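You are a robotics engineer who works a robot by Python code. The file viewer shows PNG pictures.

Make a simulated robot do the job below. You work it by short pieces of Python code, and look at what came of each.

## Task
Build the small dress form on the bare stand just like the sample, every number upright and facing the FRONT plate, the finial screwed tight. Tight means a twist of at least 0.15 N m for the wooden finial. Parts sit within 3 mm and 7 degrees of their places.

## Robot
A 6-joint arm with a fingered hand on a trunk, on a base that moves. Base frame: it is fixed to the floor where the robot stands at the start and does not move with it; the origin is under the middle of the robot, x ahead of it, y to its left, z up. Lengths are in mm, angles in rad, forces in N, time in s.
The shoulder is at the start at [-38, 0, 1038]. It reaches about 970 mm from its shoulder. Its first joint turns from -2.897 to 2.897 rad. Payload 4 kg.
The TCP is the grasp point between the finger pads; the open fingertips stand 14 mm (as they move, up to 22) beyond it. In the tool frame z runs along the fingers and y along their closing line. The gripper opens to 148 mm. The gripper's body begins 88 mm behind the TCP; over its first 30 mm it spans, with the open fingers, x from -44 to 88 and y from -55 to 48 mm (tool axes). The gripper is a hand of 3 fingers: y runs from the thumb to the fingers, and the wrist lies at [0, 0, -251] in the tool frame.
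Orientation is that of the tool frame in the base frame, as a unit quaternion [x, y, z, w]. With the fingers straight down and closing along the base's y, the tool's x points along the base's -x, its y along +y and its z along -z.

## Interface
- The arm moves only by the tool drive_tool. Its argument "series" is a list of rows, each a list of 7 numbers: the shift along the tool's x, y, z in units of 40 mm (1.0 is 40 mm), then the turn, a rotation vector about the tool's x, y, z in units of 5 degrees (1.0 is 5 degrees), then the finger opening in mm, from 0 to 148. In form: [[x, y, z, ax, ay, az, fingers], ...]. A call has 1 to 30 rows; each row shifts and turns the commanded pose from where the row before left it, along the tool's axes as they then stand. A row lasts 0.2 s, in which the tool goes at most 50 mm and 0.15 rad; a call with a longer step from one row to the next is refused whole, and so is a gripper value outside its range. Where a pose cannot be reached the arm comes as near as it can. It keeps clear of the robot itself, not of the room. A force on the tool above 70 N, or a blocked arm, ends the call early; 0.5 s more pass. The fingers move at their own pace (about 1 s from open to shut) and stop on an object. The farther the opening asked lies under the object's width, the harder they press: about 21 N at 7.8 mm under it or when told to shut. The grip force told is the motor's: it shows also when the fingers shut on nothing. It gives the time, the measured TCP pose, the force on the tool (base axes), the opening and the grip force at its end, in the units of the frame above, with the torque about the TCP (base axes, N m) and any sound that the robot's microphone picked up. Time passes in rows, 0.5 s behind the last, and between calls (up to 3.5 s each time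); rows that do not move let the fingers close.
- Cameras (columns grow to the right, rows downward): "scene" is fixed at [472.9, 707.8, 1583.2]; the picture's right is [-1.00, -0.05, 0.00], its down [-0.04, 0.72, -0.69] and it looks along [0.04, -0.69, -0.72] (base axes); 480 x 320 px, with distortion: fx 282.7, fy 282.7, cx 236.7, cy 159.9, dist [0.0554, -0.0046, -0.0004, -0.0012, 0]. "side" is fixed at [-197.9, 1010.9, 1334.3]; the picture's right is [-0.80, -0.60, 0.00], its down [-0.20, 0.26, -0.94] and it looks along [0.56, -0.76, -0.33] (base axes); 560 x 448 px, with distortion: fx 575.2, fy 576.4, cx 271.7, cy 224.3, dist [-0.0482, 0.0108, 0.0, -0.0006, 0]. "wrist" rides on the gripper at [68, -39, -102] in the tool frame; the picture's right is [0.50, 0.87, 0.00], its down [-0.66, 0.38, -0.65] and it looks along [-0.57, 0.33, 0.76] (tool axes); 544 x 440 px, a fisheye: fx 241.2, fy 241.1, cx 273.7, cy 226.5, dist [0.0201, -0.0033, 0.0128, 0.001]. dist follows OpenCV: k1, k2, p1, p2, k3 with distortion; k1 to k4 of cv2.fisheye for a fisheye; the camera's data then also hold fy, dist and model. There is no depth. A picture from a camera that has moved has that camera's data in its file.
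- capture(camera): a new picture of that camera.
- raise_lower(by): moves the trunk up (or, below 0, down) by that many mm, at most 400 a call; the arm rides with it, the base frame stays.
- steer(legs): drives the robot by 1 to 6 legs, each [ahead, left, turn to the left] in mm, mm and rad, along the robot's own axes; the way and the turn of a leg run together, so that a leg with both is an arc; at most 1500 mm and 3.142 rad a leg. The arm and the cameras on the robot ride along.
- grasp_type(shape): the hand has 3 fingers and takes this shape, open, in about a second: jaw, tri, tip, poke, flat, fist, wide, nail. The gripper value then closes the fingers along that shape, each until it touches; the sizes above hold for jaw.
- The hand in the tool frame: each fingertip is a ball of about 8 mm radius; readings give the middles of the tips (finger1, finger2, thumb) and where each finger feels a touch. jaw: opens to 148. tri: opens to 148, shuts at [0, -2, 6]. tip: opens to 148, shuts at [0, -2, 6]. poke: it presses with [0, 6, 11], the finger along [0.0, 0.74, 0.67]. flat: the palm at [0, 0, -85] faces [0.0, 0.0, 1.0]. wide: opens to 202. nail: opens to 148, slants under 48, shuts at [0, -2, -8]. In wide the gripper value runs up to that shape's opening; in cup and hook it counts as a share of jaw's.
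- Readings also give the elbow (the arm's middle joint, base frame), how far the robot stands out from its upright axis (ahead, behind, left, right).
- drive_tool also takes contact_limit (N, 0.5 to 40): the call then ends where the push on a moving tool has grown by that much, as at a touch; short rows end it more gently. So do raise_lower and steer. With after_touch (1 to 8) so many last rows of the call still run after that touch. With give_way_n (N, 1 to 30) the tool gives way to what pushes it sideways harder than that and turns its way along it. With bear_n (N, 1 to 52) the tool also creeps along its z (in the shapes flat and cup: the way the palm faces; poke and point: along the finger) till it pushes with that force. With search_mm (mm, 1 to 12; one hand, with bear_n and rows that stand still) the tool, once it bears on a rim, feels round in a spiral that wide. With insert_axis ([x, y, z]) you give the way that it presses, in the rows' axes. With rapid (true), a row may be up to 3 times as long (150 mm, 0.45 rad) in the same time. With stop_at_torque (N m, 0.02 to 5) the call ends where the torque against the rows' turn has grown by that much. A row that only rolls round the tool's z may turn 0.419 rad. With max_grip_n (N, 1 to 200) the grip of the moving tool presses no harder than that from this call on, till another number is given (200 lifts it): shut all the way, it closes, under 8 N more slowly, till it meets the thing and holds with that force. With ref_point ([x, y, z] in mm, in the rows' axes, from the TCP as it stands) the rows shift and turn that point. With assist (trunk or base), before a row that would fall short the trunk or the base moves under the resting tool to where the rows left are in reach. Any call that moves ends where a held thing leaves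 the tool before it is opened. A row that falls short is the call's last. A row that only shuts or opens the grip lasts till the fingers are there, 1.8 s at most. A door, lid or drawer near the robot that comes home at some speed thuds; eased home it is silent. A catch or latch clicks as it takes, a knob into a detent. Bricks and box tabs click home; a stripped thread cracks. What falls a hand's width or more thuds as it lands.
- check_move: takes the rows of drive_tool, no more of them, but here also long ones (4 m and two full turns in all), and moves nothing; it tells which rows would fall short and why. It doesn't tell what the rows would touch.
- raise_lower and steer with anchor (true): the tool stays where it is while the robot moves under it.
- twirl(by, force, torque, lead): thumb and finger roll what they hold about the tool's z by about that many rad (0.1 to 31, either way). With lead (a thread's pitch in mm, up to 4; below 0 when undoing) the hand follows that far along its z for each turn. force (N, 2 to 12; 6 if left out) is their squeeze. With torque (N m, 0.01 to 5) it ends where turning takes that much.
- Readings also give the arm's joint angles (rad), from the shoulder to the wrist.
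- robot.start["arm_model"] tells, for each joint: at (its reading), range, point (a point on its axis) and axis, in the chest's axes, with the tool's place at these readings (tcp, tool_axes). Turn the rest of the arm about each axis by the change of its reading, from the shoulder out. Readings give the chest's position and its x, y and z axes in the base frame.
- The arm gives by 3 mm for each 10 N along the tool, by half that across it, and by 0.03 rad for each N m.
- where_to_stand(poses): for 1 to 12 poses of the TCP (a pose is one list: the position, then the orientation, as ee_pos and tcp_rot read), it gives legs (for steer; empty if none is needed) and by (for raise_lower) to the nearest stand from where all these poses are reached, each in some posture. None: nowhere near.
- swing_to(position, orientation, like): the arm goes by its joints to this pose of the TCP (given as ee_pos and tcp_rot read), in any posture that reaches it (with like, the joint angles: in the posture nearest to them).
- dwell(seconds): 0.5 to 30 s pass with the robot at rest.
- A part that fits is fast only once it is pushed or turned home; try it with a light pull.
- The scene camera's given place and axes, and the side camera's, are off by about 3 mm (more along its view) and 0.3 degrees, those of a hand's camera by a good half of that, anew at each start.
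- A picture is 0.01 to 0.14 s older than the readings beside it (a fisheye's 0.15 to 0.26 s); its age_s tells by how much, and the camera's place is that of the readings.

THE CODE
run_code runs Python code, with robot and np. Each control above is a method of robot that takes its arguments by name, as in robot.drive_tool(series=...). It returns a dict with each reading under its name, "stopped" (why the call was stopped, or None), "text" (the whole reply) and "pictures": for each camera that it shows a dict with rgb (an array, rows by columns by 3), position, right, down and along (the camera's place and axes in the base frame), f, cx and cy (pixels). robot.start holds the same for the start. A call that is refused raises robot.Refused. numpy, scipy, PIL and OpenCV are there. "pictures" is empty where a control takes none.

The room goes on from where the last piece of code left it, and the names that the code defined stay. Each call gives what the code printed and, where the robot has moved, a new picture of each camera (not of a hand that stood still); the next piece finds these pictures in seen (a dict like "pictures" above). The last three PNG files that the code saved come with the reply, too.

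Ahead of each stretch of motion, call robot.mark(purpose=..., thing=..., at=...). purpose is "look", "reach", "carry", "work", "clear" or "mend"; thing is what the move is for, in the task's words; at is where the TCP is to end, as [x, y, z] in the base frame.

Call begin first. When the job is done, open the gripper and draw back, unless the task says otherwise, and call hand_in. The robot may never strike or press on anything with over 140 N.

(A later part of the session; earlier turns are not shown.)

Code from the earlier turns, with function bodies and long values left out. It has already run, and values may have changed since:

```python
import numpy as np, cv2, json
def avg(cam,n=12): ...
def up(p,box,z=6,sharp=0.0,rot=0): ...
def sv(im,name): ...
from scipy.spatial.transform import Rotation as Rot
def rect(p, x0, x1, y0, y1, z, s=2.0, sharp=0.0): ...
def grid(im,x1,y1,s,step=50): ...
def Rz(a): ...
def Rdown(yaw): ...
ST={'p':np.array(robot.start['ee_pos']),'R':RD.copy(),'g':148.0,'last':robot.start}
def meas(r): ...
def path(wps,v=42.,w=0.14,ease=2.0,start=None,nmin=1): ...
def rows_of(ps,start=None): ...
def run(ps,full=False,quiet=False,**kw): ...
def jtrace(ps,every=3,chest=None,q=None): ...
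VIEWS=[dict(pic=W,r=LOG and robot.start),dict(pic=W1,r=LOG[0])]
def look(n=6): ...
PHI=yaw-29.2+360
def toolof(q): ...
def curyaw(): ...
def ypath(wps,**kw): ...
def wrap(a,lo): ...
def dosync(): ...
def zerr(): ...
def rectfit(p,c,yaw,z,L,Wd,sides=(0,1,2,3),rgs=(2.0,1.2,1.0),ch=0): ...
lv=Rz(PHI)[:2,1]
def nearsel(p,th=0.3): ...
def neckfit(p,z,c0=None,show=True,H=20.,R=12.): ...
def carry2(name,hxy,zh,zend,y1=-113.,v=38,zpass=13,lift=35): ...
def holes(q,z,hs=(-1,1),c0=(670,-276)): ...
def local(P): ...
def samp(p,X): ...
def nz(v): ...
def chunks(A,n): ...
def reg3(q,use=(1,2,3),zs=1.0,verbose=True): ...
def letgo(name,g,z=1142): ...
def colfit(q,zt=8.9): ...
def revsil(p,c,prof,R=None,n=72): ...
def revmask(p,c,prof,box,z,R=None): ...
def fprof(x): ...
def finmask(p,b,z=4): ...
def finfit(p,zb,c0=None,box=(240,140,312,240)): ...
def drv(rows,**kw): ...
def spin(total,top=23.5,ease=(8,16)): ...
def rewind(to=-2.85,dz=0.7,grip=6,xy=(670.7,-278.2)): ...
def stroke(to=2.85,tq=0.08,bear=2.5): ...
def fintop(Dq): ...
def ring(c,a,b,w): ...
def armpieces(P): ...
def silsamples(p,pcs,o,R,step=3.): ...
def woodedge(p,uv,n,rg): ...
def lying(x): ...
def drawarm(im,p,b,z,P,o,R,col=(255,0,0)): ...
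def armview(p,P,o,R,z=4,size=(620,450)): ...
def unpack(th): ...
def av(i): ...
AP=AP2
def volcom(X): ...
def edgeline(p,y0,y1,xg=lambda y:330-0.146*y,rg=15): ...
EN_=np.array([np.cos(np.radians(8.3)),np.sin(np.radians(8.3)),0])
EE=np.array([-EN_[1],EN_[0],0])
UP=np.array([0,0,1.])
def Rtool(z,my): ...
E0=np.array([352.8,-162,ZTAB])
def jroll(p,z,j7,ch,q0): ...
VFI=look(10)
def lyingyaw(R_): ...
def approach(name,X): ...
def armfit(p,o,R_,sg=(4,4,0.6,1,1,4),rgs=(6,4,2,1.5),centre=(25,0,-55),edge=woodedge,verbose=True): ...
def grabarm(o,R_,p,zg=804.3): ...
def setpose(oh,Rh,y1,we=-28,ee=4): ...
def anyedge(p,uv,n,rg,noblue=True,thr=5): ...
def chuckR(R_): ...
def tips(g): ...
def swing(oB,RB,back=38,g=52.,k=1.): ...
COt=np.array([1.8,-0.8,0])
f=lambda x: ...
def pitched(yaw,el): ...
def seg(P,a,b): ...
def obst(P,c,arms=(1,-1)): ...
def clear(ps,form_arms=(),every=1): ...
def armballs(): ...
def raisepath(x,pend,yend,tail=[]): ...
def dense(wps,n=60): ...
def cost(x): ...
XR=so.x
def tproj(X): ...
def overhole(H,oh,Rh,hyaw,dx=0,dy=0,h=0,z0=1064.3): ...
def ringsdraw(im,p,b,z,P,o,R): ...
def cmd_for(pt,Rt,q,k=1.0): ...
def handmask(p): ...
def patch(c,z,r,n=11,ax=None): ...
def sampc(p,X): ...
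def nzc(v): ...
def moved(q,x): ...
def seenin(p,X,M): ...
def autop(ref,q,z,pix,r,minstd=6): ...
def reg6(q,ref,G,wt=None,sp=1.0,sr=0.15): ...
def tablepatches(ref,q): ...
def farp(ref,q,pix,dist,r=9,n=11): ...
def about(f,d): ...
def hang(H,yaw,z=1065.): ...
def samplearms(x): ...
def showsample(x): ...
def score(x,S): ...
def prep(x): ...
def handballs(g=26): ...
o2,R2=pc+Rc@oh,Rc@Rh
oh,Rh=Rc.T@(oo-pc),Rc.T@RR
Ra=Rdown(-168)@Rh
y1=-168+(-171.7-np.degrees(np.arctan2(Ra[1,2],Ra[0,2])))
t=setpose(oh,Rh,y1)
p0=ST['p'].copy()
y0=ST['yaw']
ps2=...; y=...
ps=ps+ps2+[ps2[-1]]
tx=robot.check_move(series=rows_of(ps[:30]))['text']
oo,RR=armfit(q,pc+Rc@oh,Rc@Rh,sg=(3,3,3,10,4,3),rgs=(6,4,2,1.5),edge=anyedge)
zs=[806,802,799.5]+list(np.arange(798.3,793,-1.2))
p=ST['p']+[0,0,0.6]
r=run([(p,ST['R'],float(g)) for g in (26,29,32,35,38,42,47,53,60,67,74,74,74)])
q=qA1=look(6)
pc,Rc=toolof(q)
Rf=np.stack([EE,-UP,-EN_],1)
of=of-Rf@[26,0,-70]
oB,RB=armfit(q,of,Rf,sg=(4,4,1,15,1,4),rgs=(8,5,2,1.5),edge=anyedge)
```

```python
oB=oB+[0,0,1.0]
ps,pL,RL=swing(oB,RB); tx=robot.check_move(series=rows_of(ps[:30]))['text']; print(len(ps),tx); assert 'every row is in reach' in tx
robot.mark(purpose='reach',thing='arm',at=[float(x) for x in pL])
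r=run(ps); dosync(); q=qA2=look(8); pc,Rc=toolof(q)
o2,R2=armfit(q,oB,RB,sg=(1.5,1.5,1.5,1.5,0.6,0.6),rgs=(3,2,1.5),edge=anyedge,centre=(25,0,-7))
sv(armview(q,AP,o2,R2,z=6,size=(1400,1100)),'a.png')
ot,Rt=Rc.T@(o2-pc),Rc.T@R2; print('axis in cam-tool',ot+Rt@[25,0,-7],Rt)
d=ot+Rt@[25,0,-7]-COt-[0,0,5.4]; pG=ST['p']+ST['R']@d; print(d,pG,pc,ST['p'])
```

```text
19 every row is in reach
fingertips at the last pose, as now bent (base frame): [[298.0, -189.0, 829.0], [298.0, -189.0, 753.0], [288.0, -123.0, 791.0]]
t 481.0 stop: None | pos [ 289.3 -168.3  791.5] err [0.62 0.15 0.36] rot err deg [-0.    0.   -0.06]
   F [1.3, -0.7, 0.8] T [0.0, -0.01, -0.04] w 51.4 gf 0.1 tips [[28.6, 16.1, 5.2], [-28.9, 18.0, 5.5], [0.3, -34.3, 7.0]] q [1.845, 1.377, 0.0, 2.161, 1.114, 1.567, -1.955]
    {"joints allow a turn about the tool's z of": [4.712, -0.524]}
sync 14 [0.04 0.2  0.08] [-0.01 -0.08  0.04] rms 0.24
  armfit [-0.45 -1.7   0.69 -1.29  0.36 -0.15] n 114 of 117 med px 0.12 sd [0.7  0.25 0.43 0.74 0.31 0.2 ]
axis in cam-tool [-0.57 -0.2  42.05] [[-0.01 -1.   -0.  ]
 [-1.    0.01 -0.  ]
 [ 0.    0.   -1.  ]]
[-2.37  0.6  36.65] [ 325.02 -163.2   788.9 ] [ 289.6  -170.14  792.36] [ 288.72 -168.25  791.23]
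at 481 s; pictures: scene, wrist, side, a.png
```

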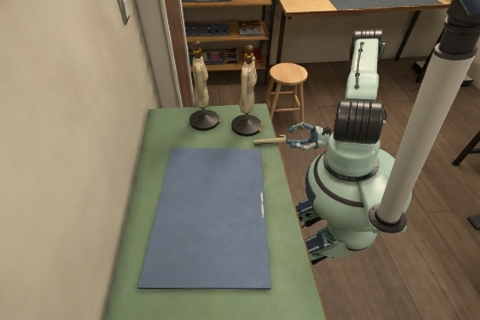

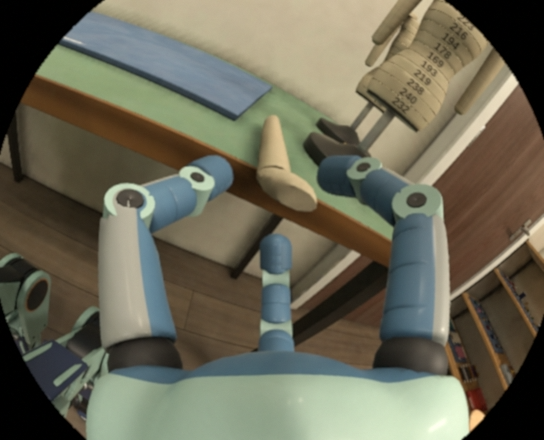

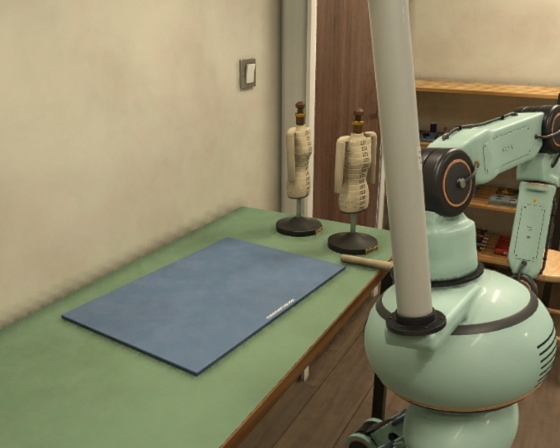

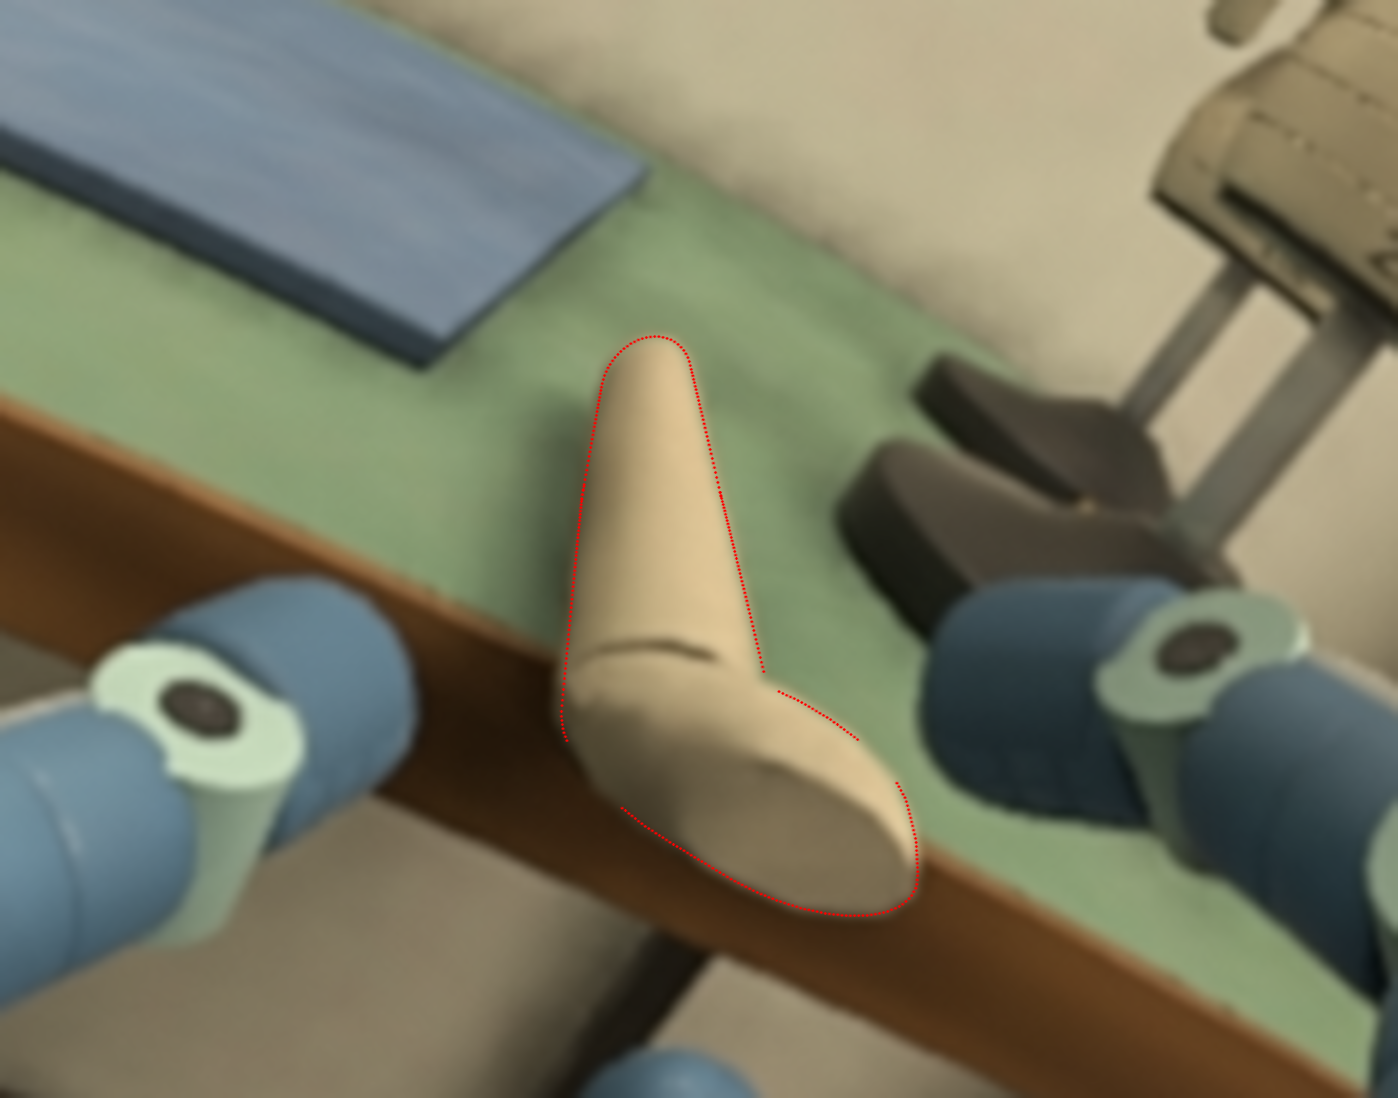

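```python
pG=np.array([325.4,-163.6,789.8])
ps=path([(pG,ST['R'],None)],v=11); gs=np.r_[52,48,44,40,[40]*10]; ps=[(p,R,float(gs[i])) for i,(p,R,g) in enumerate(ps)]
ps+=[(pG,ST['R'],float(x)) for x in (36,32.5,29,25.5,22,18.5,15,11,11,11)]
r=run(ps,max_grip_n=9); dosync(); q=qA3=look(8)
o3,R3=armfit(q,o2,R2,sg=(1.5,1.5,1.5,3,1.5,1.5),rgs=(3,2,1.5),edge=anyedge,centre=(25,0,-7))
sv(armview(q,AP,o3,R3,z=6,size=(1500,1300)),'a.png')
pc,Rc=toolof(q); oh,Rh=Rc.T@(o3-pc),Rc.T@R3; print(oh,Rh,oh+Rh@[25,0,-7])
```

```text
t 485.4 stop: None | pos [ 325.6 -164.6  789.3] err [ 0.2 -1.  -0.5] rot err deg [ 0.17  0.09 -0.1 ]
   F [-0.1, 0.1, 0.0] T [0.0, -0.03, -0.01] w 27.2 gf 8.6 tips [[16.8, 9.0, 4.4], [-15.5, 8.7, 4.0], [0.3, -19.3, 5.2]] q [1.719, 1.375, 0.0, 2.197, 1.229, 1.6, -2.007]
    {'mean force': [0.1, 0.09, 0.02], 'touch': [[11.7, 7.9, 5.3], [-10.3, 8.0, 4.3], [-0.6, -12.7, 4.6]], "joints allow a turn about the tool's z of": [4.887, -0.873]}
sync 14 [-0.14 -0.07 -0.19] [-0.04 -0.04  0.  ] rms 0.27
  armfit [-1.1   0.91  0.03  0.09 -0.61 -1.04] n 108 of 152 med px 0.13 sd [0.51 0.29 0.43 0.85 0.34 0.22]
[ 1.12 24.01 -2.58] [[-0.01 -1.   -0.02]
 [-1.    0.01 -0.02]
 [ 0.02  0.02 -1.  ]] [ 0.91 -0.84  4.94]
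at 485 s; pictures: scene, wrist, side, a.png
```

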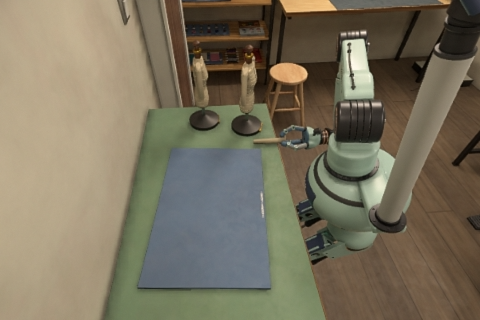

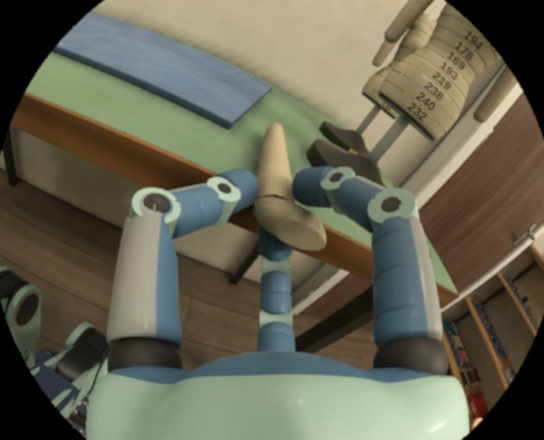

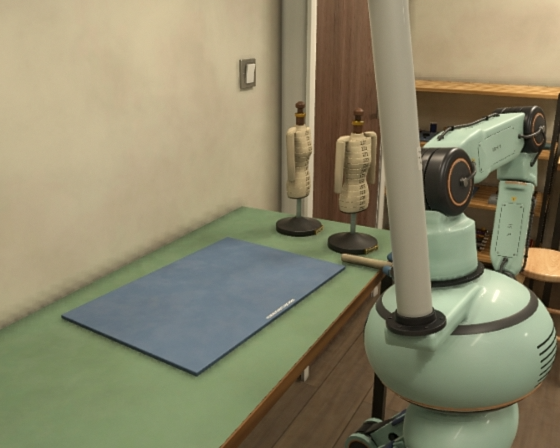

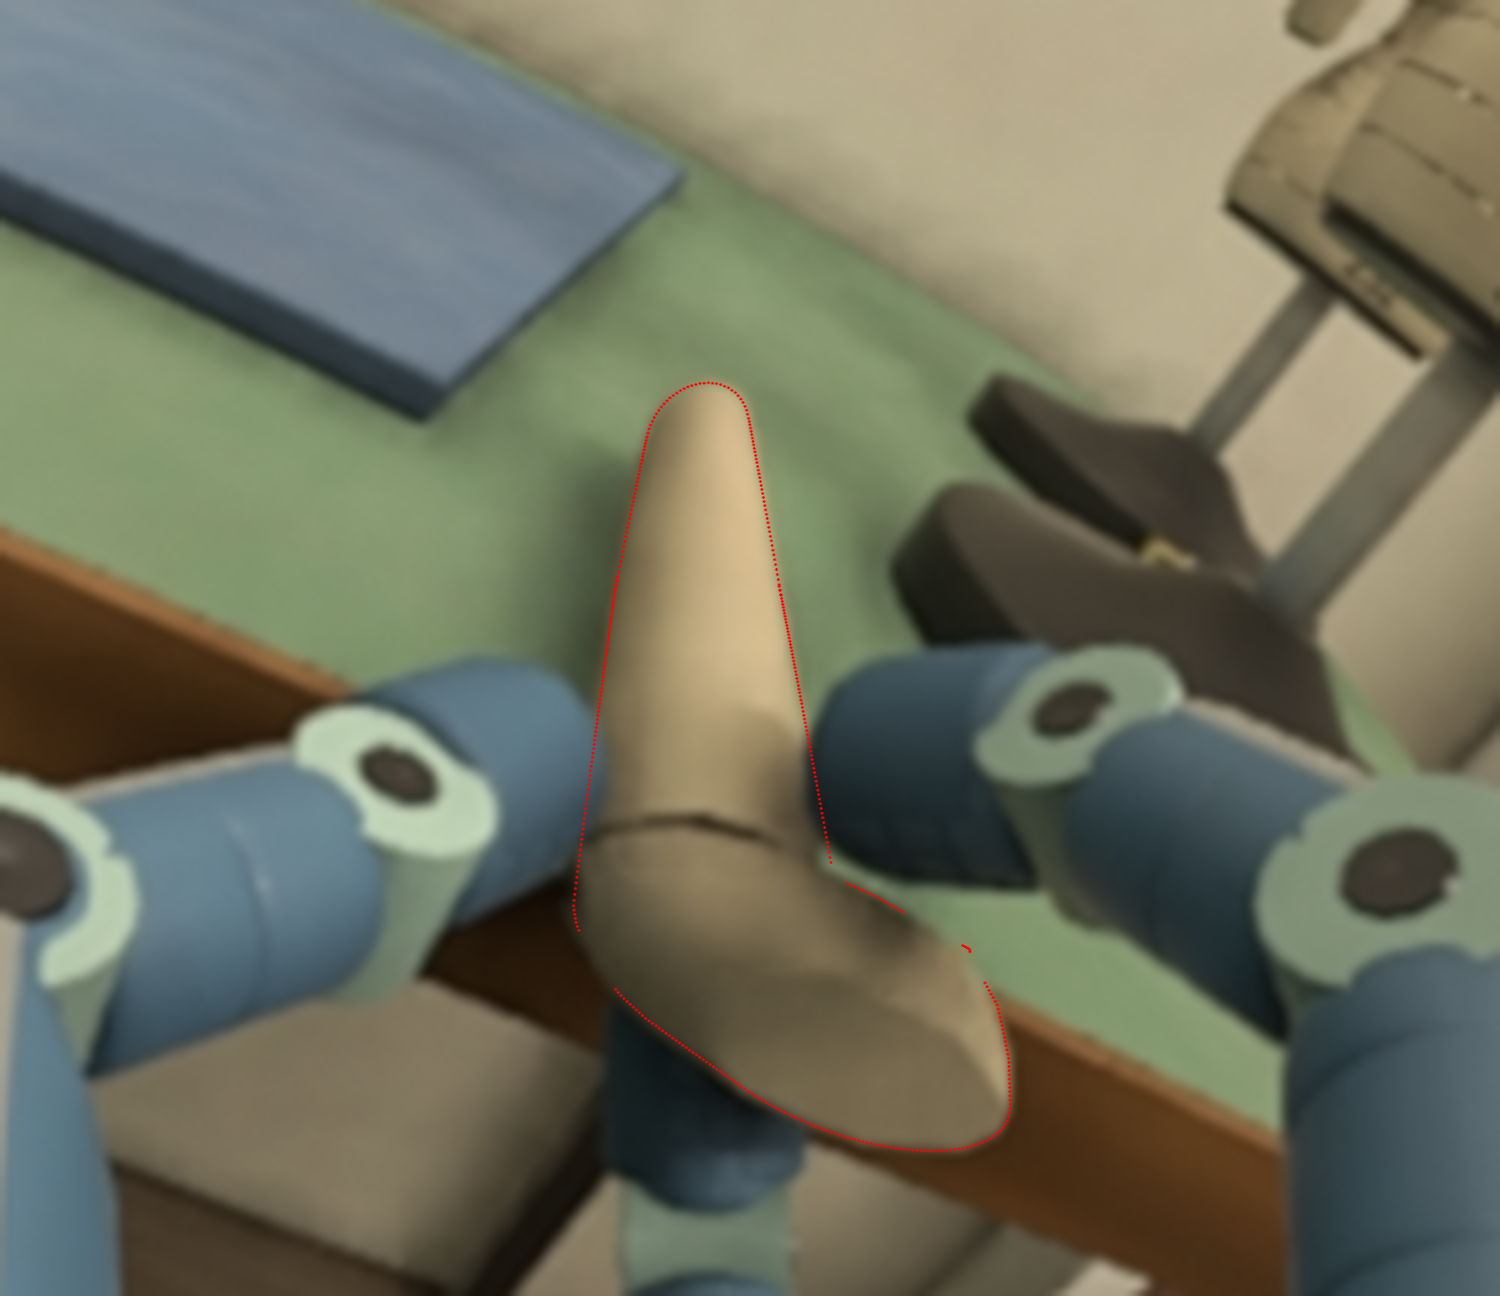

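```python
lvS=Rz(169.3-188.7)[:2,:2]@lv
def obst(P,c,arms=(1,-1)):
    c=np.array(c,float); l_=lvS if c[0]<500 else lv
    d=[seg(P,np.r_[c+14*l_,905],np.r_[c+14*l_,1040])-34,seg(P,np.r_[c-14*l_,905],np.r_[c-14*l_,1040])-34,seg(P,np.r_[c,1040],np.r_[c,1132])-15,np.hypot(np.maximum(0,np.linalg.norm(P[:,:2]-c,axis=1)-66),np.maximum(0,P[:,2]-815))]
    for k in arms: d.append(seg(P,np.r_[c-k*61*l_,945],np.r_[c-k*61*l_,1066])-13)
    return np.min(d,0)
HM=np.array([674.8,-313.6])
pe,Re=overhole(HM,oh,Rh,8.7,3,20,11); print(pe,np.degrees(Rot.from_matrix(Re@Rdown(8.7).T).as_rotvec()))
K=XR.reshape(-1,4); p0=ST['p'].copy()
W1=[(p0+[1,0,14],pitched(-171.2,0.4),None),(p0+[3,-0.5,28],pitched(-170.5,4),None)]
W2=[(K[0,:3],pitched(K[0,3],12),None),(K[1,:3],pitched(K[1,3],35),None),(K[2,:3]+[0,3,0],pitched(K[2,3],62),None),(np.array([512,-88,1050.]),pitched(-138,86),None),(np.array([578,-150,1108.]),Rdown(-103),None),(np.array([582,-268,1120.]),Rdown(-58),None),(np.array([618,-352,1104.]),Rdown(-18),None),(pe,Re,None)]
ps1=path(W1,v=9,w=0.03); ps=path(W2,v=28,w=0.125,ease=2.5,start=ps1[-1]); print(len(ps)); jtrace(ps1+ps,3); clear(ps,form_arms=(1,),every=2)
print(robot.check_move(series=rows_of((ps1+ps)[1::2][:30]))['text'])
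```

```text
[ 679.33 -357.49 1084.64] [-1.03 -1.14 -0.75]
36
0 [ 325.42 -163.67  792.5 ] [ 1.72  1.37  2.2   1.23  1.6  -2.01] 0.0
3 [ 327.18 -163.82  811.43] [ 1.72  1.28  2.27  1.23  1.57 -1.99] 0.0
6 [ 329.25 -165.22  827.22] [ 1.73  1.18  2.32  1.24  1.51 -1.94] 0.0
9 [ 344.1  -172.12  874.81] [ 1.64  0.76  2.43  1.21  1.3  -1.69] 0.0
12 [ 374.61 -164.41  920.34] [ 1.43  0.33  2.48  1.13  1.08 -1.3 ] 0.0
15 [ 418.6  -122.83  977.16] [ 1.08 -0.08  2.47  0.87  0.89 -0.65] 0.0
18 [ 479.75  -94.79 1025.9 ] [ 0.68 -0.16  2.24  0.41  0.9   0.  ] 0.0
21 [ 538.13  -96.97 1071.75] [ 0.48 -0.05  1.93  0.14  1.1   0.11] 0.0
24 [ 576.59 -142.96 1105.88] [ 0.52  0.07  1.67  0.1   1.25 -0.26] 0.0
27 [ 579.84 -195.18 1115.31] [ 0.62  0.15  1.54  0.1   1.31 -0.72] 0.0
30 [ 581.22 -254.1  1119.77] [ 0.72  0.26  1.39  0.11  1.36 -1.19] 0.0
33 [ 590.14 -308.59 1116.56] [ 0.79  0.39  1.21  0.12  1.43 -1.62] 0.0
36 [ 613.88 -350.13 1105.67] [ 0.81  0.55  0.98  0.12  1.5  -2.01] 0.0
39 [ 657.06 -356.9  1091.32] [ 0.76  0.68  0.78  0.11  1.55 -2.32] 0.0
41 [ 679.33 -357.49 1084.64] [ 0.74  0.75  0.64  0.11  1.59 -2.43] 0.0
0 [ 329. -165.  827.] sample hand 91 arm 38 | form hand 273 arm 183 | foot z 806
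2 [ 337. -170.  863.] sample hand 88 arm 44 | form hand 267 arm 184 | foot z 819
4 [ 352. -174.  886.] sample hand 83 arm 47 | form hand 255 arm 184 | foot z 817
6 [ 375. -164.  920.] sample hand 61 arm 57 | form hand 238 arm 186 | foot z 829
8 [ 402. -135.  959.] sample hand 52 arm 76 | form hand 214 arm 197 | foot z 851
10 [ 438. -113.  995.] sample hand 54 arm 75 | form hand 186 arm 202 | foot z 875
12 [ 480.  -95. 1026.] sample hand 39 arm 80 | form hand 162 arm 186 | foot z 899
14 [ 521.  -89. 1057.] sample hand 38 arm 88 | form hand 145 arm 164 | foot z 928
16 [ 555. -110. 1086.] sample hand 59 arm 83 | form hand 104 arm 126 | foot z 956
18 [ 577. -143. 1106.] sample hand 70 arm 76 | form hand 74 arm 88 | foot z 976
20 [ 579. -176. 1113.] sample hand 55 arm 65 | form hand 61 arm 66 | foot z 983
22 [ 580. -215. 1117.] sample hand 35 arm 55 | form hand 37 arm 55 | foot z 987
24 [ 581. -254. 1120.] sample hand 36 arm 52 | form hand 23 arm 42 | foot z 990
26 [ 585. -290. 1119.] sample hand 61 arm 62 | form hand 23 arm 41 | foot z 989
28 [ 597. -326. 1113.] sample hand 75 arm 84 | form hand 33 arm 37 | foot z 983
30 [ 614. -350. 1106.] sample hand 93 arm 110 | form hand 40 arm 37 | foot z 976
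32 [ 639. -355. 1097.] sample hand 112 arm 136 | form hand 34 arm 27 | foot z 967
34 [ 672. -357. 1087.] sample hand 134 arm 168 | form hand 27 arm 22 | foot z 957
35 [ 679. -357. 1085.] sample hand 139 arm 175 | form hand 28 arm 23 | foot z 955
every row is in reach
fingertips at the last pose, as now bent (base frame): [[662.0, -351.0, 1079.0], [694.0, -347.0, 1080.0], [682.0, -377.0, 1080.0]]
at 485 s; pictures: scene, wrist, side
```

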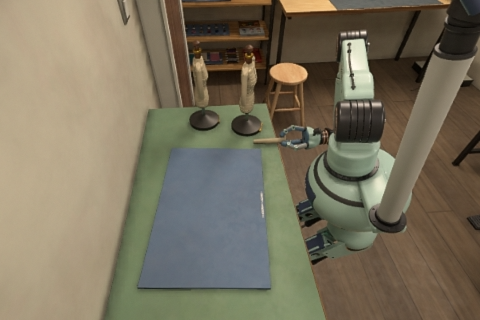

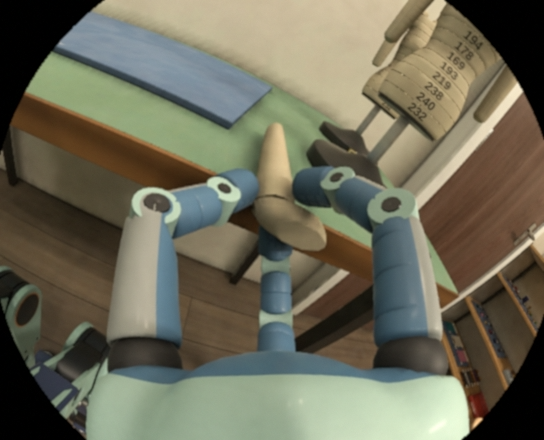

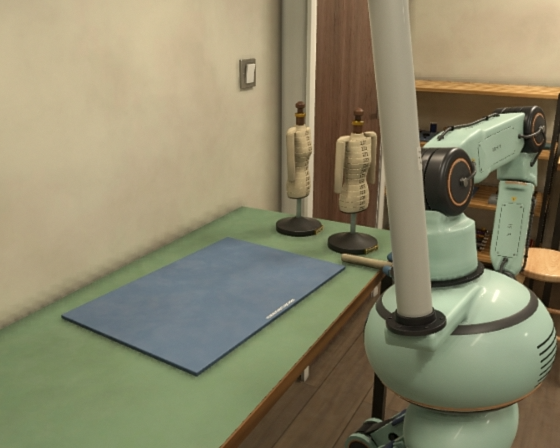

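```python
robot.mark(purpose='carry',thing='arm',at=[float(x) for x in overhole(HM,oh,Rh,8.7,0,0,-11.4)[0]])
ps=[(p0+[0.2,0,3],pitched(-171.2,0.1),ST['g']),(p0+[0.6,0,9],pitched(-171.2,0.3),ST['g']),(p0+[1.5,0,18],pitched(-171,1.5),ST['g'])]
ps+=path(W2[:3]+[(np.array([505,-90,1045.]),pitched(-142,83),None),(np.array([556,-112,1088.]),Rdown(-122),None)],v=28,w=0.11,ease=2.0,start=ps[-1]); ps+=[ps[-1]]
print(len(ps)); clear(ps,form_arms=(1,),every=3); tx=robot.check_move(series=rows_of(ps[:30]))['text']; assert 'every row is in reach' in tx and len(ps)<=30,tx
r=run(ps); dosync(); ST['yaw']=wrap(curyaw(),-290); q=qA4=look(8); pc,Rc=toolof(q)
o3,R3=armfit(q,pc+Rc@oh,Rc@Rh,sg=(1.0,1.0,1.0,3,3,6),rgs=(5,3,2,1.5),edge=lambda *a:anyedge(*a,noblue=False,thr=3.5),centre=(25,0,-7))
oh,Rh=Rc.T@(o3-pc),Rc.T@R3; print(oh,Rh,oh+Rh@[25,0,-7]); sv(armview(q,AP,o3,R3,z=6,size=(1500,1300)),'a.png')
```

```text
24
0 [ 325. -164.  793.] sample hand 94 arm 37 | form hand 277 arm 184 | foot z 783
3 [ 328. -165.  818.] sample hand 92 arm 38 | form hand 274 arm 183 | foot z 801
6 [ 340. -171.  868.] sample hand 88 arm 45 | form hand 265 arm 185 | foot z 819
9 [ 361. -174.  899.] sample hand 71 arm 48 | form hand 250 arm 185 | foot z 820
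12 [ 397. -141.  951.] sample hand 54 arm 77 | form hand 219 arm 195 | foot z 846
15 [ 448. -108. 1002.] sample hand 52 arm 75 | form hand 179 arm 200 | foot z 881
18 [ 509.  -90. 1048.] sample hand 35 arm 85 | form hand 146 arm 170 | foot z 919
21 [ 551. -107. 1084.] sample hand 55 arm 83 | form hand 110 arm 130 | foot z 954
23 [ 556. -112. 1088.] sample hand 60 arm 81 | form hand 104 arm 123 | foot z 958
t 490.5 stop: None | pos [ 554.8 -112.3 1088.3] err [-1.2 -0.3  0.3] rot err deg [-0.06  0.1  -0.  ]
   F [0.5, 0.1, -0.4] T [0.03, 0.03, 0.0] w 26.9 gf 8.9 tips [[15.9, 10.6, 4.6], [-15.3, 10.1, 4.2], [-0.3, -17.6, 4.2]] q [0.471, -0.002, 0.0, 1.817, 0.082, 1.18, 0.065]
    {'touch': [[10.7, 9.7, 5.2], [-10.5, 10.6, 4.8], [-0.7, -11.3, 4.1]], "joints allow a turn about the tool's z of": [2.793, -2.967]}
sync 14 [-0.04 -0.48 -0.19] [ 0.03  0.05 -0.04] rms 0.26
  armfit [ 0.67  0.88  1.4   0.26  0.92 -0.54] n 120 of 153 med px 0.3 sd [0.12 0.47 0.43 0.27 0.13 0.95]
[ 2.01 24.23 -3.57] [[-0.   -1.   -0.01]
 [-1.    0.   -0.  ]
 [ 0.    0.01 -1.  ]] [ 2.01 -0.74  3.55]
at 491 s; pictures: scene, wrist, side, a.png
```

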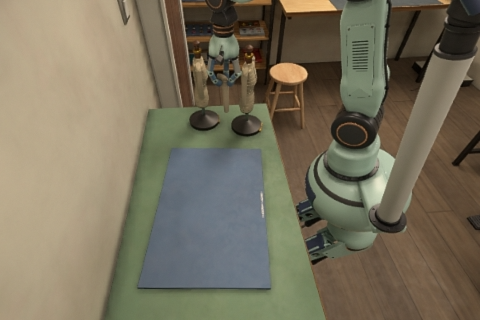

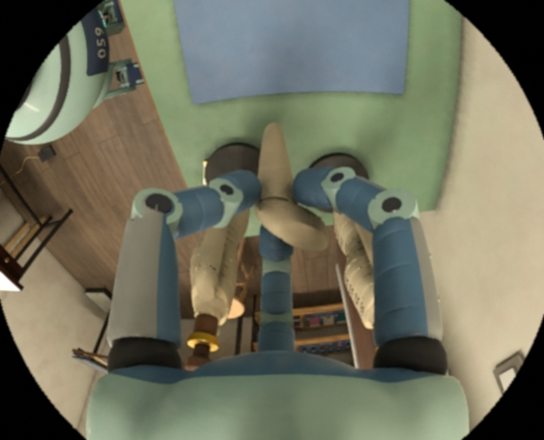

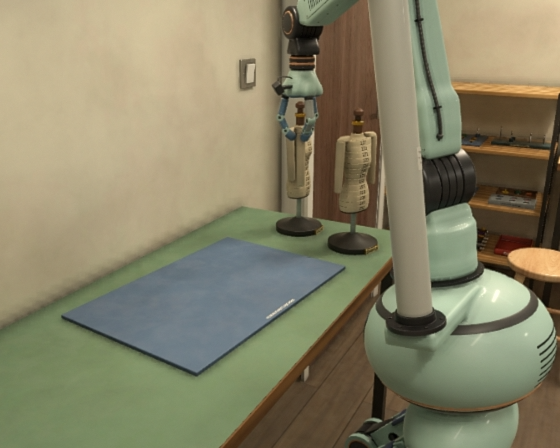

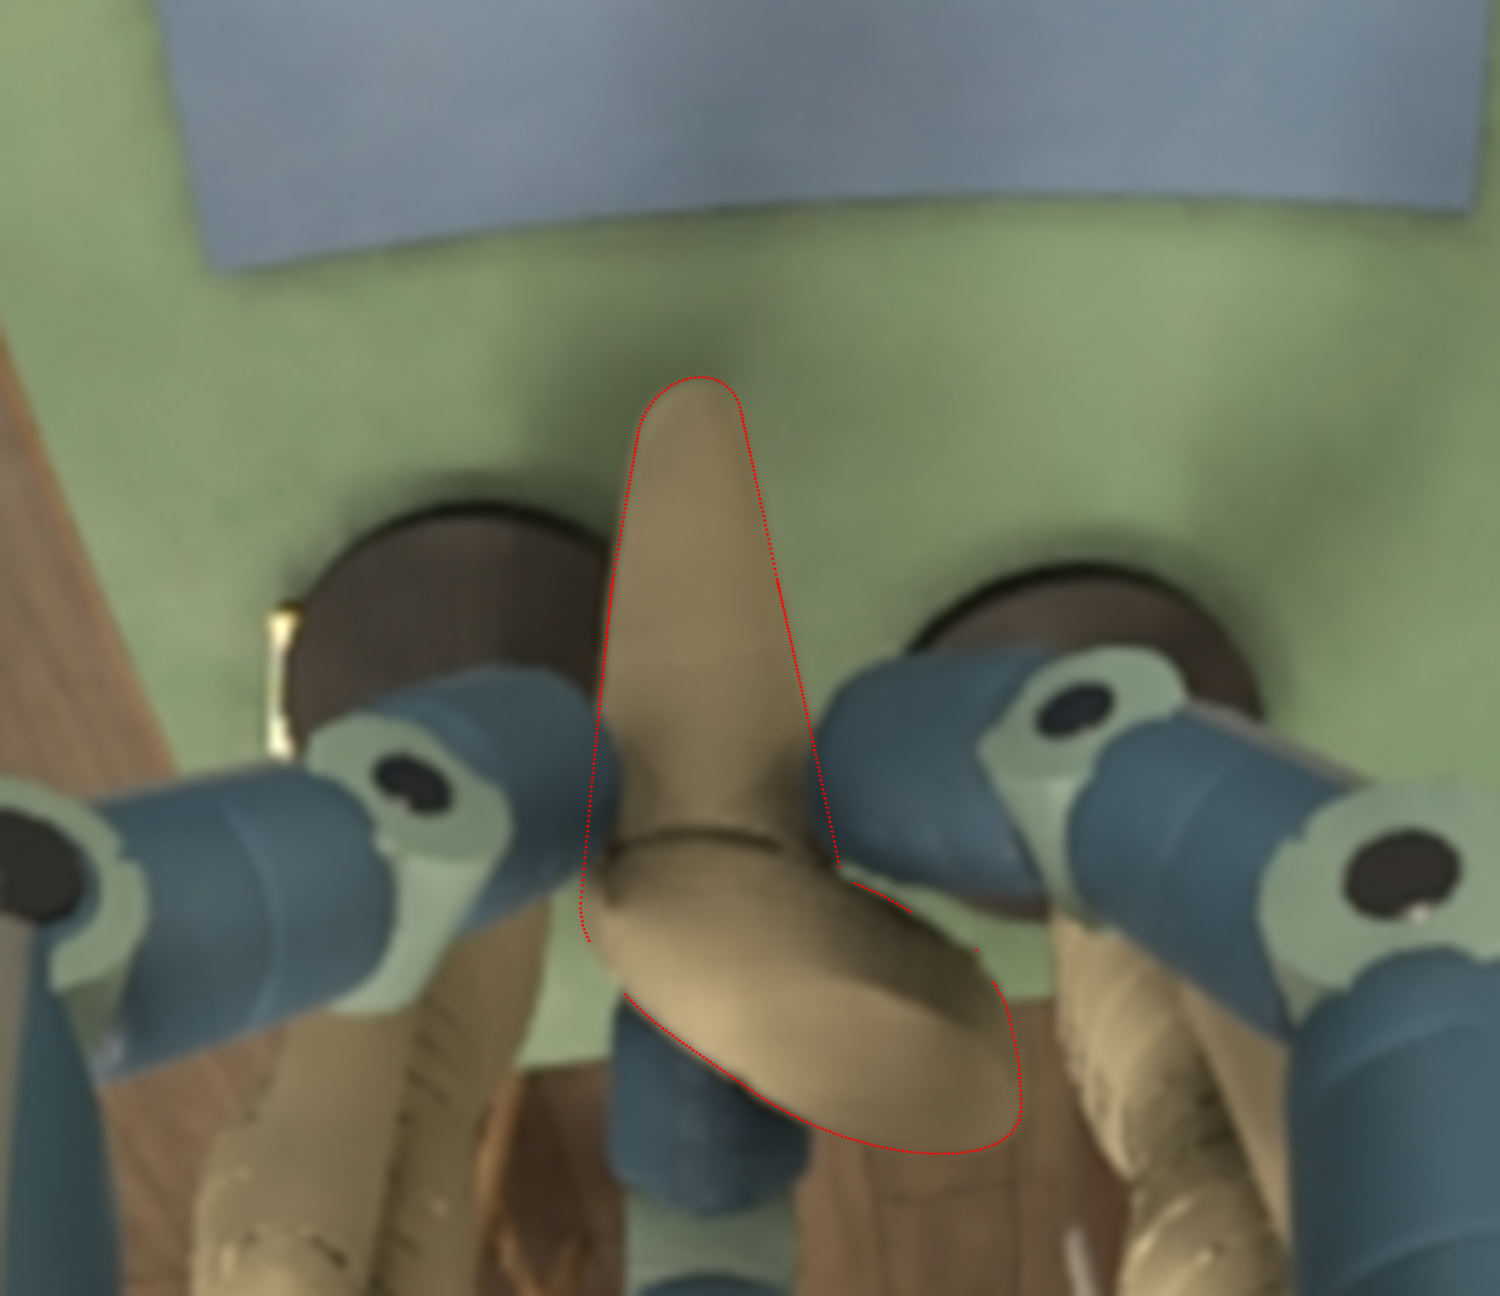

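```python
pe,Re=overhole(HM,oh,Rh,8.7,3,20,10,z0=1065.5); print(pe,np.degrees(Rot.from_matrix(Re@Rdown(8.7).T).as_rotvec()))
W3=[(np.array([574,-170,1112.]),Rdown(-97),None),(np.array([576,-275,1120.]),Rdown(-57),None),(np.array([614,-358,1104.]),Rdown(-18),None),(pe,Re,None)]
ps=path(W3,v=26,w=0.125,ease=2.5); ps+=[ps[-1]]; print(len(ps)); clear(ps,form_arms=(1,),every=2); tx=robot.check_move(series=rows_of(ps[:30]))['text']; assert 'every row is in reach' in tx and len(ps)<=30,tx
r=run(ps); dosync(); ST['yaw']=wrap(curyaw(),-180); q=qA5=avg('wrist',20); pc,Rc=toolof(q); print(pc,ST['p'])
o3,R3=armfit(q,pc+Rc@oh,Rc@Rh,sg=(.6,.6,.6,2,2,5),rgs=(4,2,1.5),edge=lambda *a:anyedge(*a,noblue=False,thr=3.5),centre=(25,0,-7))
print(Rc.T@(o3-pc),Rc.T@R3)
b=(235,110,385,275); im=np.clip(up(q,b,8,0.3)*1.3,0,255).astype(np.uint8); drawarm(im,q,b,8,AP,o3,R3); ringsdraw(im,q,b,8,AP,o3,R3); sv(im,'a.png')
ims=[]
for p in (VFI,qA5):
    im=np.clip(rect(p,650,700,-330,-270,1066,s=14)*1.2,0,255).astype(np.uint8); im=grid(im,700,-270,14,10); ims.append(im)
sv(np.hstack(ims),'b.png')
```

```text
[ 680.48 -357.49 1083.47] [-0.16 -0.73 -0.2 ]
22
0 [ 558. -118. 1091.] sample hand 62 arm 79 | form hand 99 arm 119 | foot z 962
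2 [ 569. -144. 1105.] sample hand 65 arm 69 | form hand 79 arm 94 | foot z 976
4 [ 574. -177. 1113.] sample hand 51 arm 59 | form hand 65 arm 72 | foot z 984
6 [ 575. -213. 1117.] sample hand 33 arm 50 | form hand 44 arm 62 | foot z 988
8 [ 575. -250. 1119.] sample hand 28 arm 45 | form hand 30 arm 50 | foot z 991
10 [ 577. -284. 1120.] sample hand 57 arm 51 | form hand 30 arm 49 | foot z 991
12 [ 586. -322. 1116.] sample hand 66 arm 71 | form hand 38 arm 47 | foot z 987
14 [ 602. -352. 1109.] sample hand 85 arm 101 | form hand 48 arm 48 | foot z 980
16 [ 623. -358. 1101.] sample hand 103 arm 123 | form hand 40 arm 39 | foot z 972
18 [ 658. -358. 1090.] sample hand 124 arm 154 | form hand 29 arm 24 | foot z 962
20 [ 680. -357. 1083.] sample hand 140 arm 175 | form hand 27 arm 23 | foot z 955
21 [ 680. -357. 1083.] sample hand 140 arm 175 | form hand 27 arm 23 | foot z 955
t 495.4 stop: None | pos [ 679.9 -357.4 1084.2] err [-0.58  0.09  0.73] rot err deg [ 0.1   0.04 -0.13]
   F [-0.1, -0.4, -0.2] T [0.0, 0.0, 0.02] w 27.3 gf 9.1 tips [[15.9, 10.6, 4.6], [-16.1, 10.3, 4.5], [-0.5, -17.8, 4.0]] q [0.738, 0.77, 0.0, 0.62, 0.12, 1.616, -2.438]
    {'touch': [[10.8, 10.4, 4.0], [-9.3, 10.1, 4.2], [-0.1, -11.1, 4.2]], "joints allow a turn about the tool's z of": [5.411, -0.524]}
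sync 14 [-0.17 -0.09  0.23] [ 0.02 -0.03  0.04] rms 0.29
[ 679.07 -356.96 1082.27] [ 680.31 -357.58 1083.7 ]
  armfit [-0.38 -0.    0.2   0.87 -0.73 -0.31] n 142 of 152 med px 0.28 sd [0.29 0.28 0.34 0.19 0.2  0.72]
[ 2.35 24.18 -4.11] [[ 0.   -1.    0.  ]
 [-1.   -0.   -0.02]
 [ 0.02 -0.   -1.  ]]
at 495 s; pictures: scene, wrist, side, a.png, b.png
```

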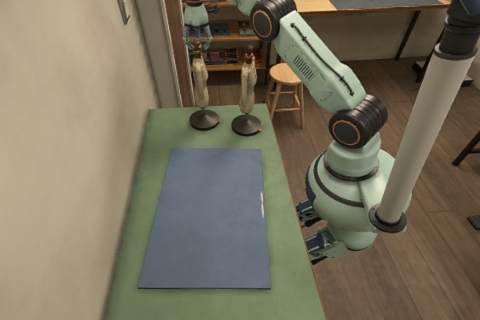

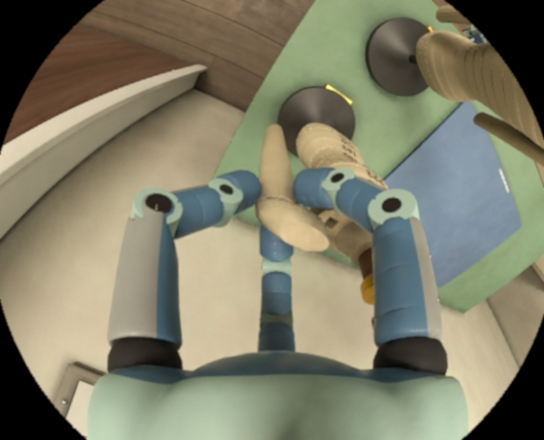

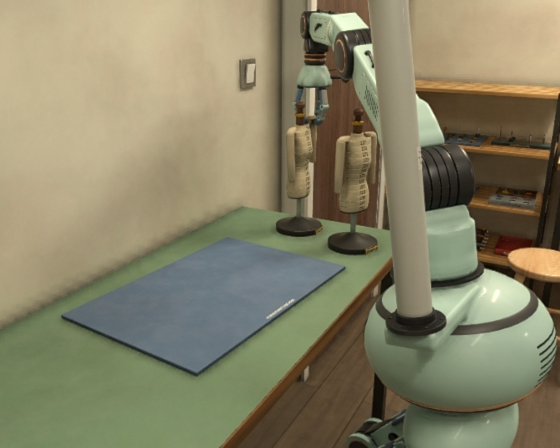

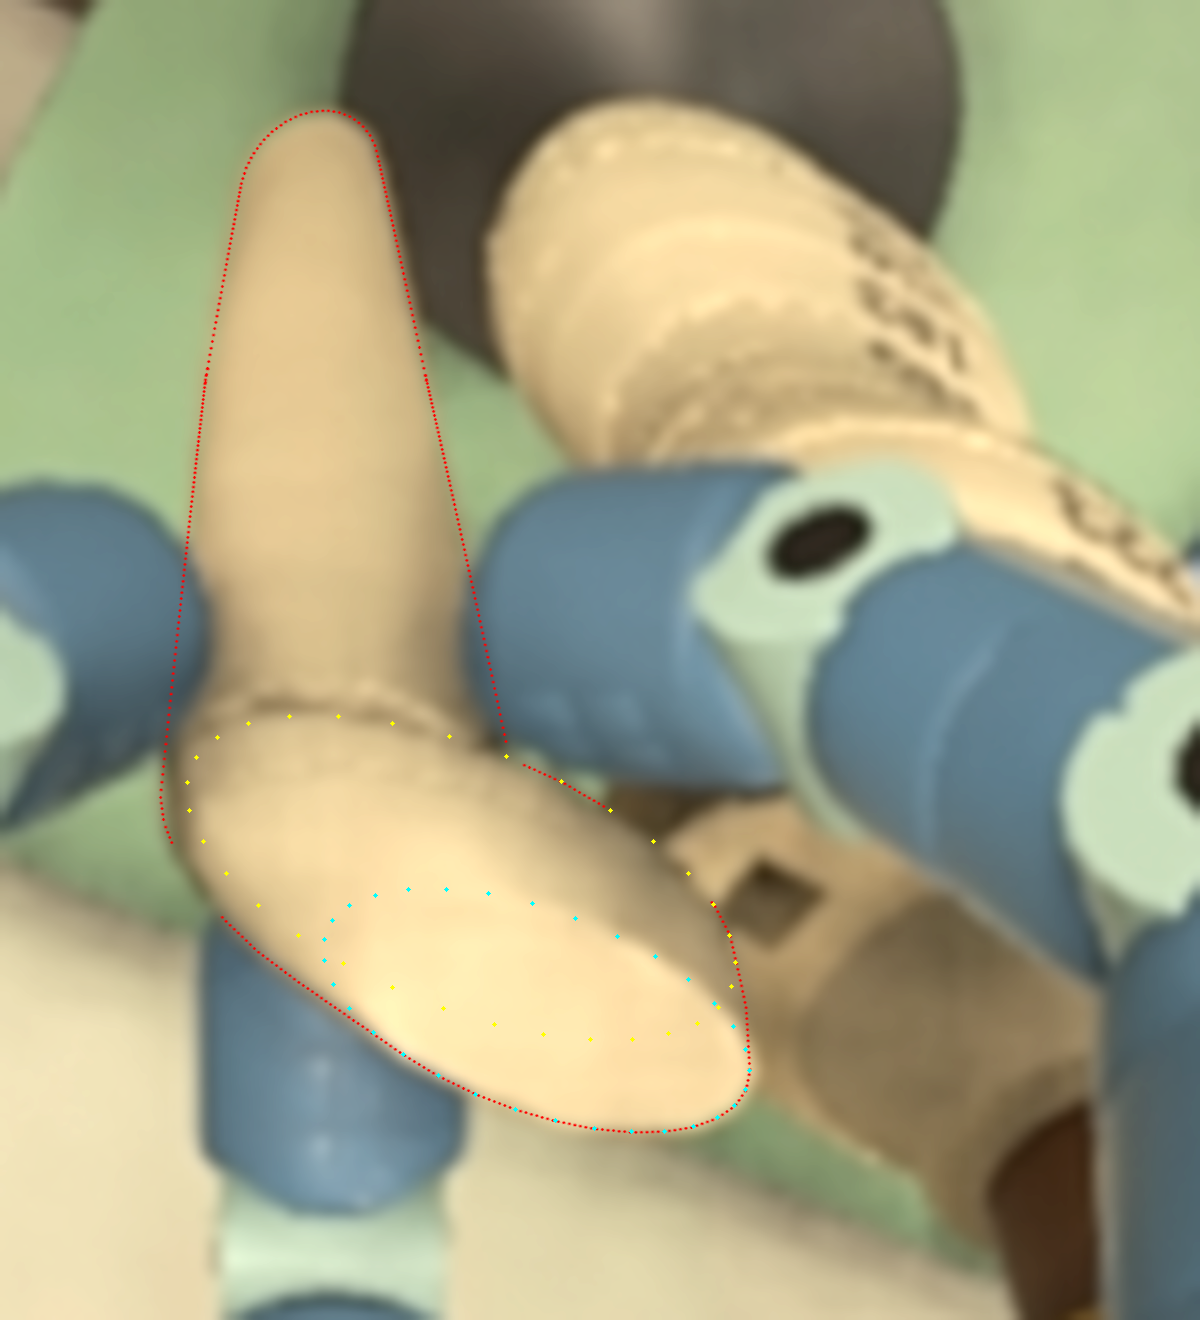

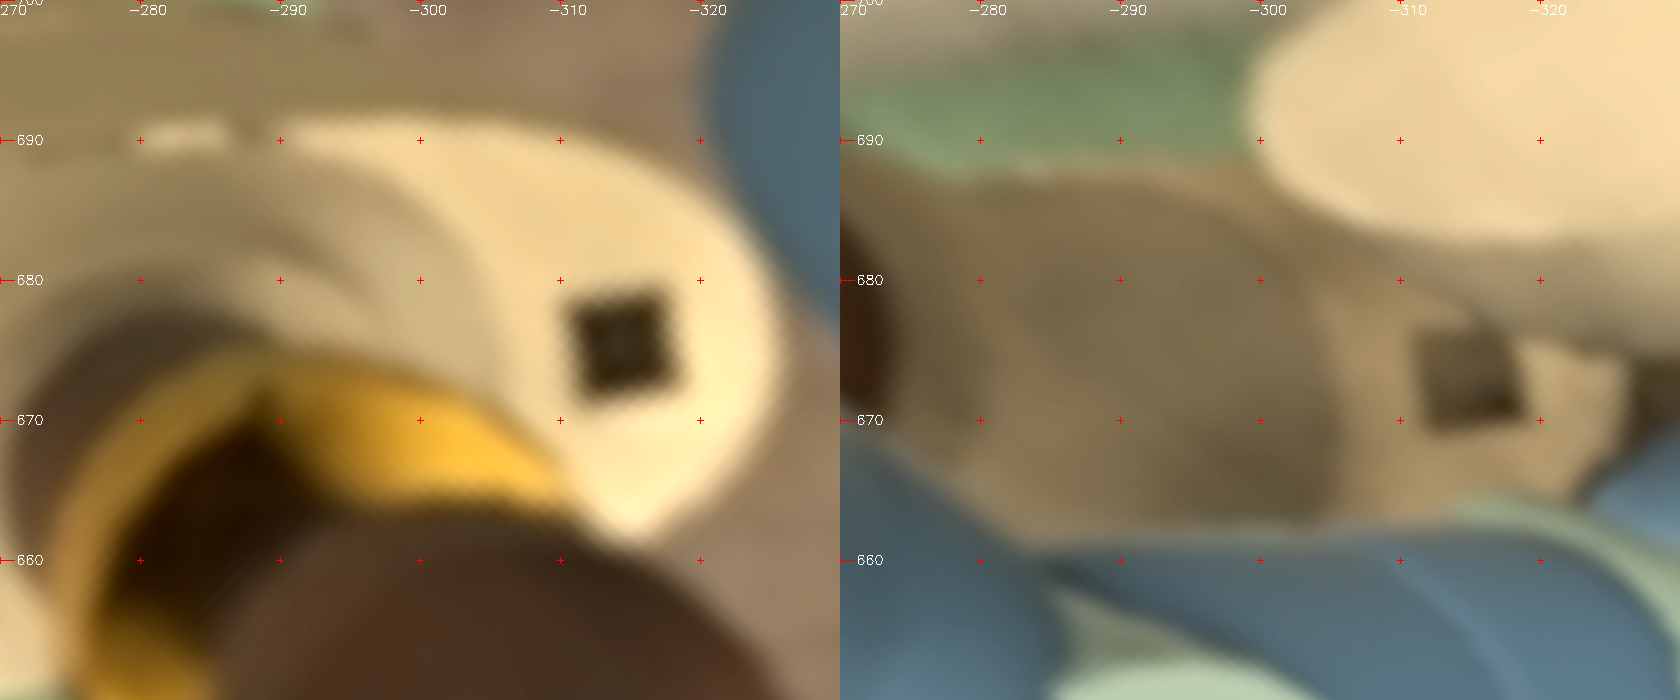

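```python
ZE=1066.2
def zfix(q):
    pc,_=toolof(q); zm=np.mean([pc[2],meas(ST['last'])[0][2],ST['p'][2]]); return moved(q,np.array([0,0,zm-pc[2],0,0,0]))
oh=0.5*(oh+Rc.T@(o3-pc)); Rh=Rot.from_matrix([Rh,Rc.T@R3,Rc.T@R3]).mean().as_matrix()
uA5=zfix(qA5); HA,w_,l_,e_=rectfit(uA5,np.array([673.6,-314]),PHI,ZE,7.2,7.2,rgs=(2,1.2,1.0)); print(HA,w_,l_)
pt,Rt=overhole(HA,oh,Rh,8.7,1.3,1.3,2.4,z0=ZE); p1,R1=cmd_for(pt,Rt,uA5,0.85); print(p1,np.degrees(Rot.from_matrix(R1@ST['R'].T).as_rotvec()))
ps=path([(p1+[0.3,-4,3],R1,None),(p1,R1,None)],v=7,w=0.04)
r=run(ps+[ps[-1]],contact_limit=2.5); dosync(); q=qA6=zfix(avg('wrist',20)); pc,Rc=toolof(q); print(pc,ST['p'],pt)
o3,R3=armfit(q,pc+Rc@oh,Rc@Rh,sg=(.3,.3,.3,1,1,3),rgs=(2,1.5),edge=lambda *a:anyedge(*a,noblue=False,thr=3.5),centre=(25,0,-7)); ohn,Rhn=Rc.T@(o3-pc),Rc.T@R3
tip=o3+R3@[0,0,-11.4]; d=tip-q['position']; print(ohn,oh,'tip',tip,'on plane',(tip+d*(ZE-tip[2])/d[2])[:2],'slope',d/-d[2])
ims=[]
for p in (uA5,qA6):
    im=np.clip(rect(p,658,694,-322,-277,ZE,s=20)*1.4,0,255).astype(np.uint8); im=grid(im,694,-277,20,5)
    sq=np.array([[1,1],[1,-1],[-1,-1],[-1,1]])*3.6@Rz(PHI)[:2,:2].T+HA; cv2.polylines(im,[np.c_[(-277-sq[:,1])*20,(694-sq[:,0])*20].astype(np.int32)],True,(0,255,0),1,cv2.LINE_AA); ims.append(im)
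sv(np.hstack(ims),'a.png'); sv(np.clip(up(q,(235,160,395,305),8,0.3)*1.2,0,255).astype(np.uint8),'b.png')
```

```text
[ 673.43 -314.23] 7.200000000000008 7.440000000000008
[ 679.23 -339.88 1076.76] [-0.62  0.47  0.41]
t 496.7 stop: None | pos [ 679.3 -339.4 1075.9] err [ 0.07  0.48 -0.86] rot err deg [ 0.09  0.13 -0.13]
   F [-0.7, 0.1, -0.1] T [-0.01, -0.02, -0.02] w 26.5 gf 8.8 tips [[16.0, 10.6, 5.8], [-16.1, 10.3, 4.5], [-0.5, -17.8, 4.0]] q [0.71, 0.7, 0.0, 0.766, 0.103, 1.536, -2.428]
    {'touch': [[10.7, 10.3, 4.8], [-9.9, 10.2, 4.1], [0.7, -10.8, 3.8]], "joints allow a turn about the tool's z of": [5.411, -0.524]}
sync 14 [-0.01 -0.24  0.06] [-0.03  0.01 -0.02] rms 0.28
[ 679.31 -339.95 1076.47] [ 679.22 -340.11 1076.82] [ 678.18 -339.35 1076.49]
  armfit [-0.08  0.06 -0.11  0.36 -0.77 -0.51] n 141 of 149 med px 0.27 sd [0.17 0.18 0.21 0.16 0.17 0.61]
[ 2.13 24.24 -3.84] [ 2.18 24.2  -3.84] tip [ 673.65 -316.19 1068.57] on plane [ 674.84 -314.66] slope [ 0.5   0.64 -1.  ]
at 497 s; pictures: scene, wrist, side, a.png, b.png
```

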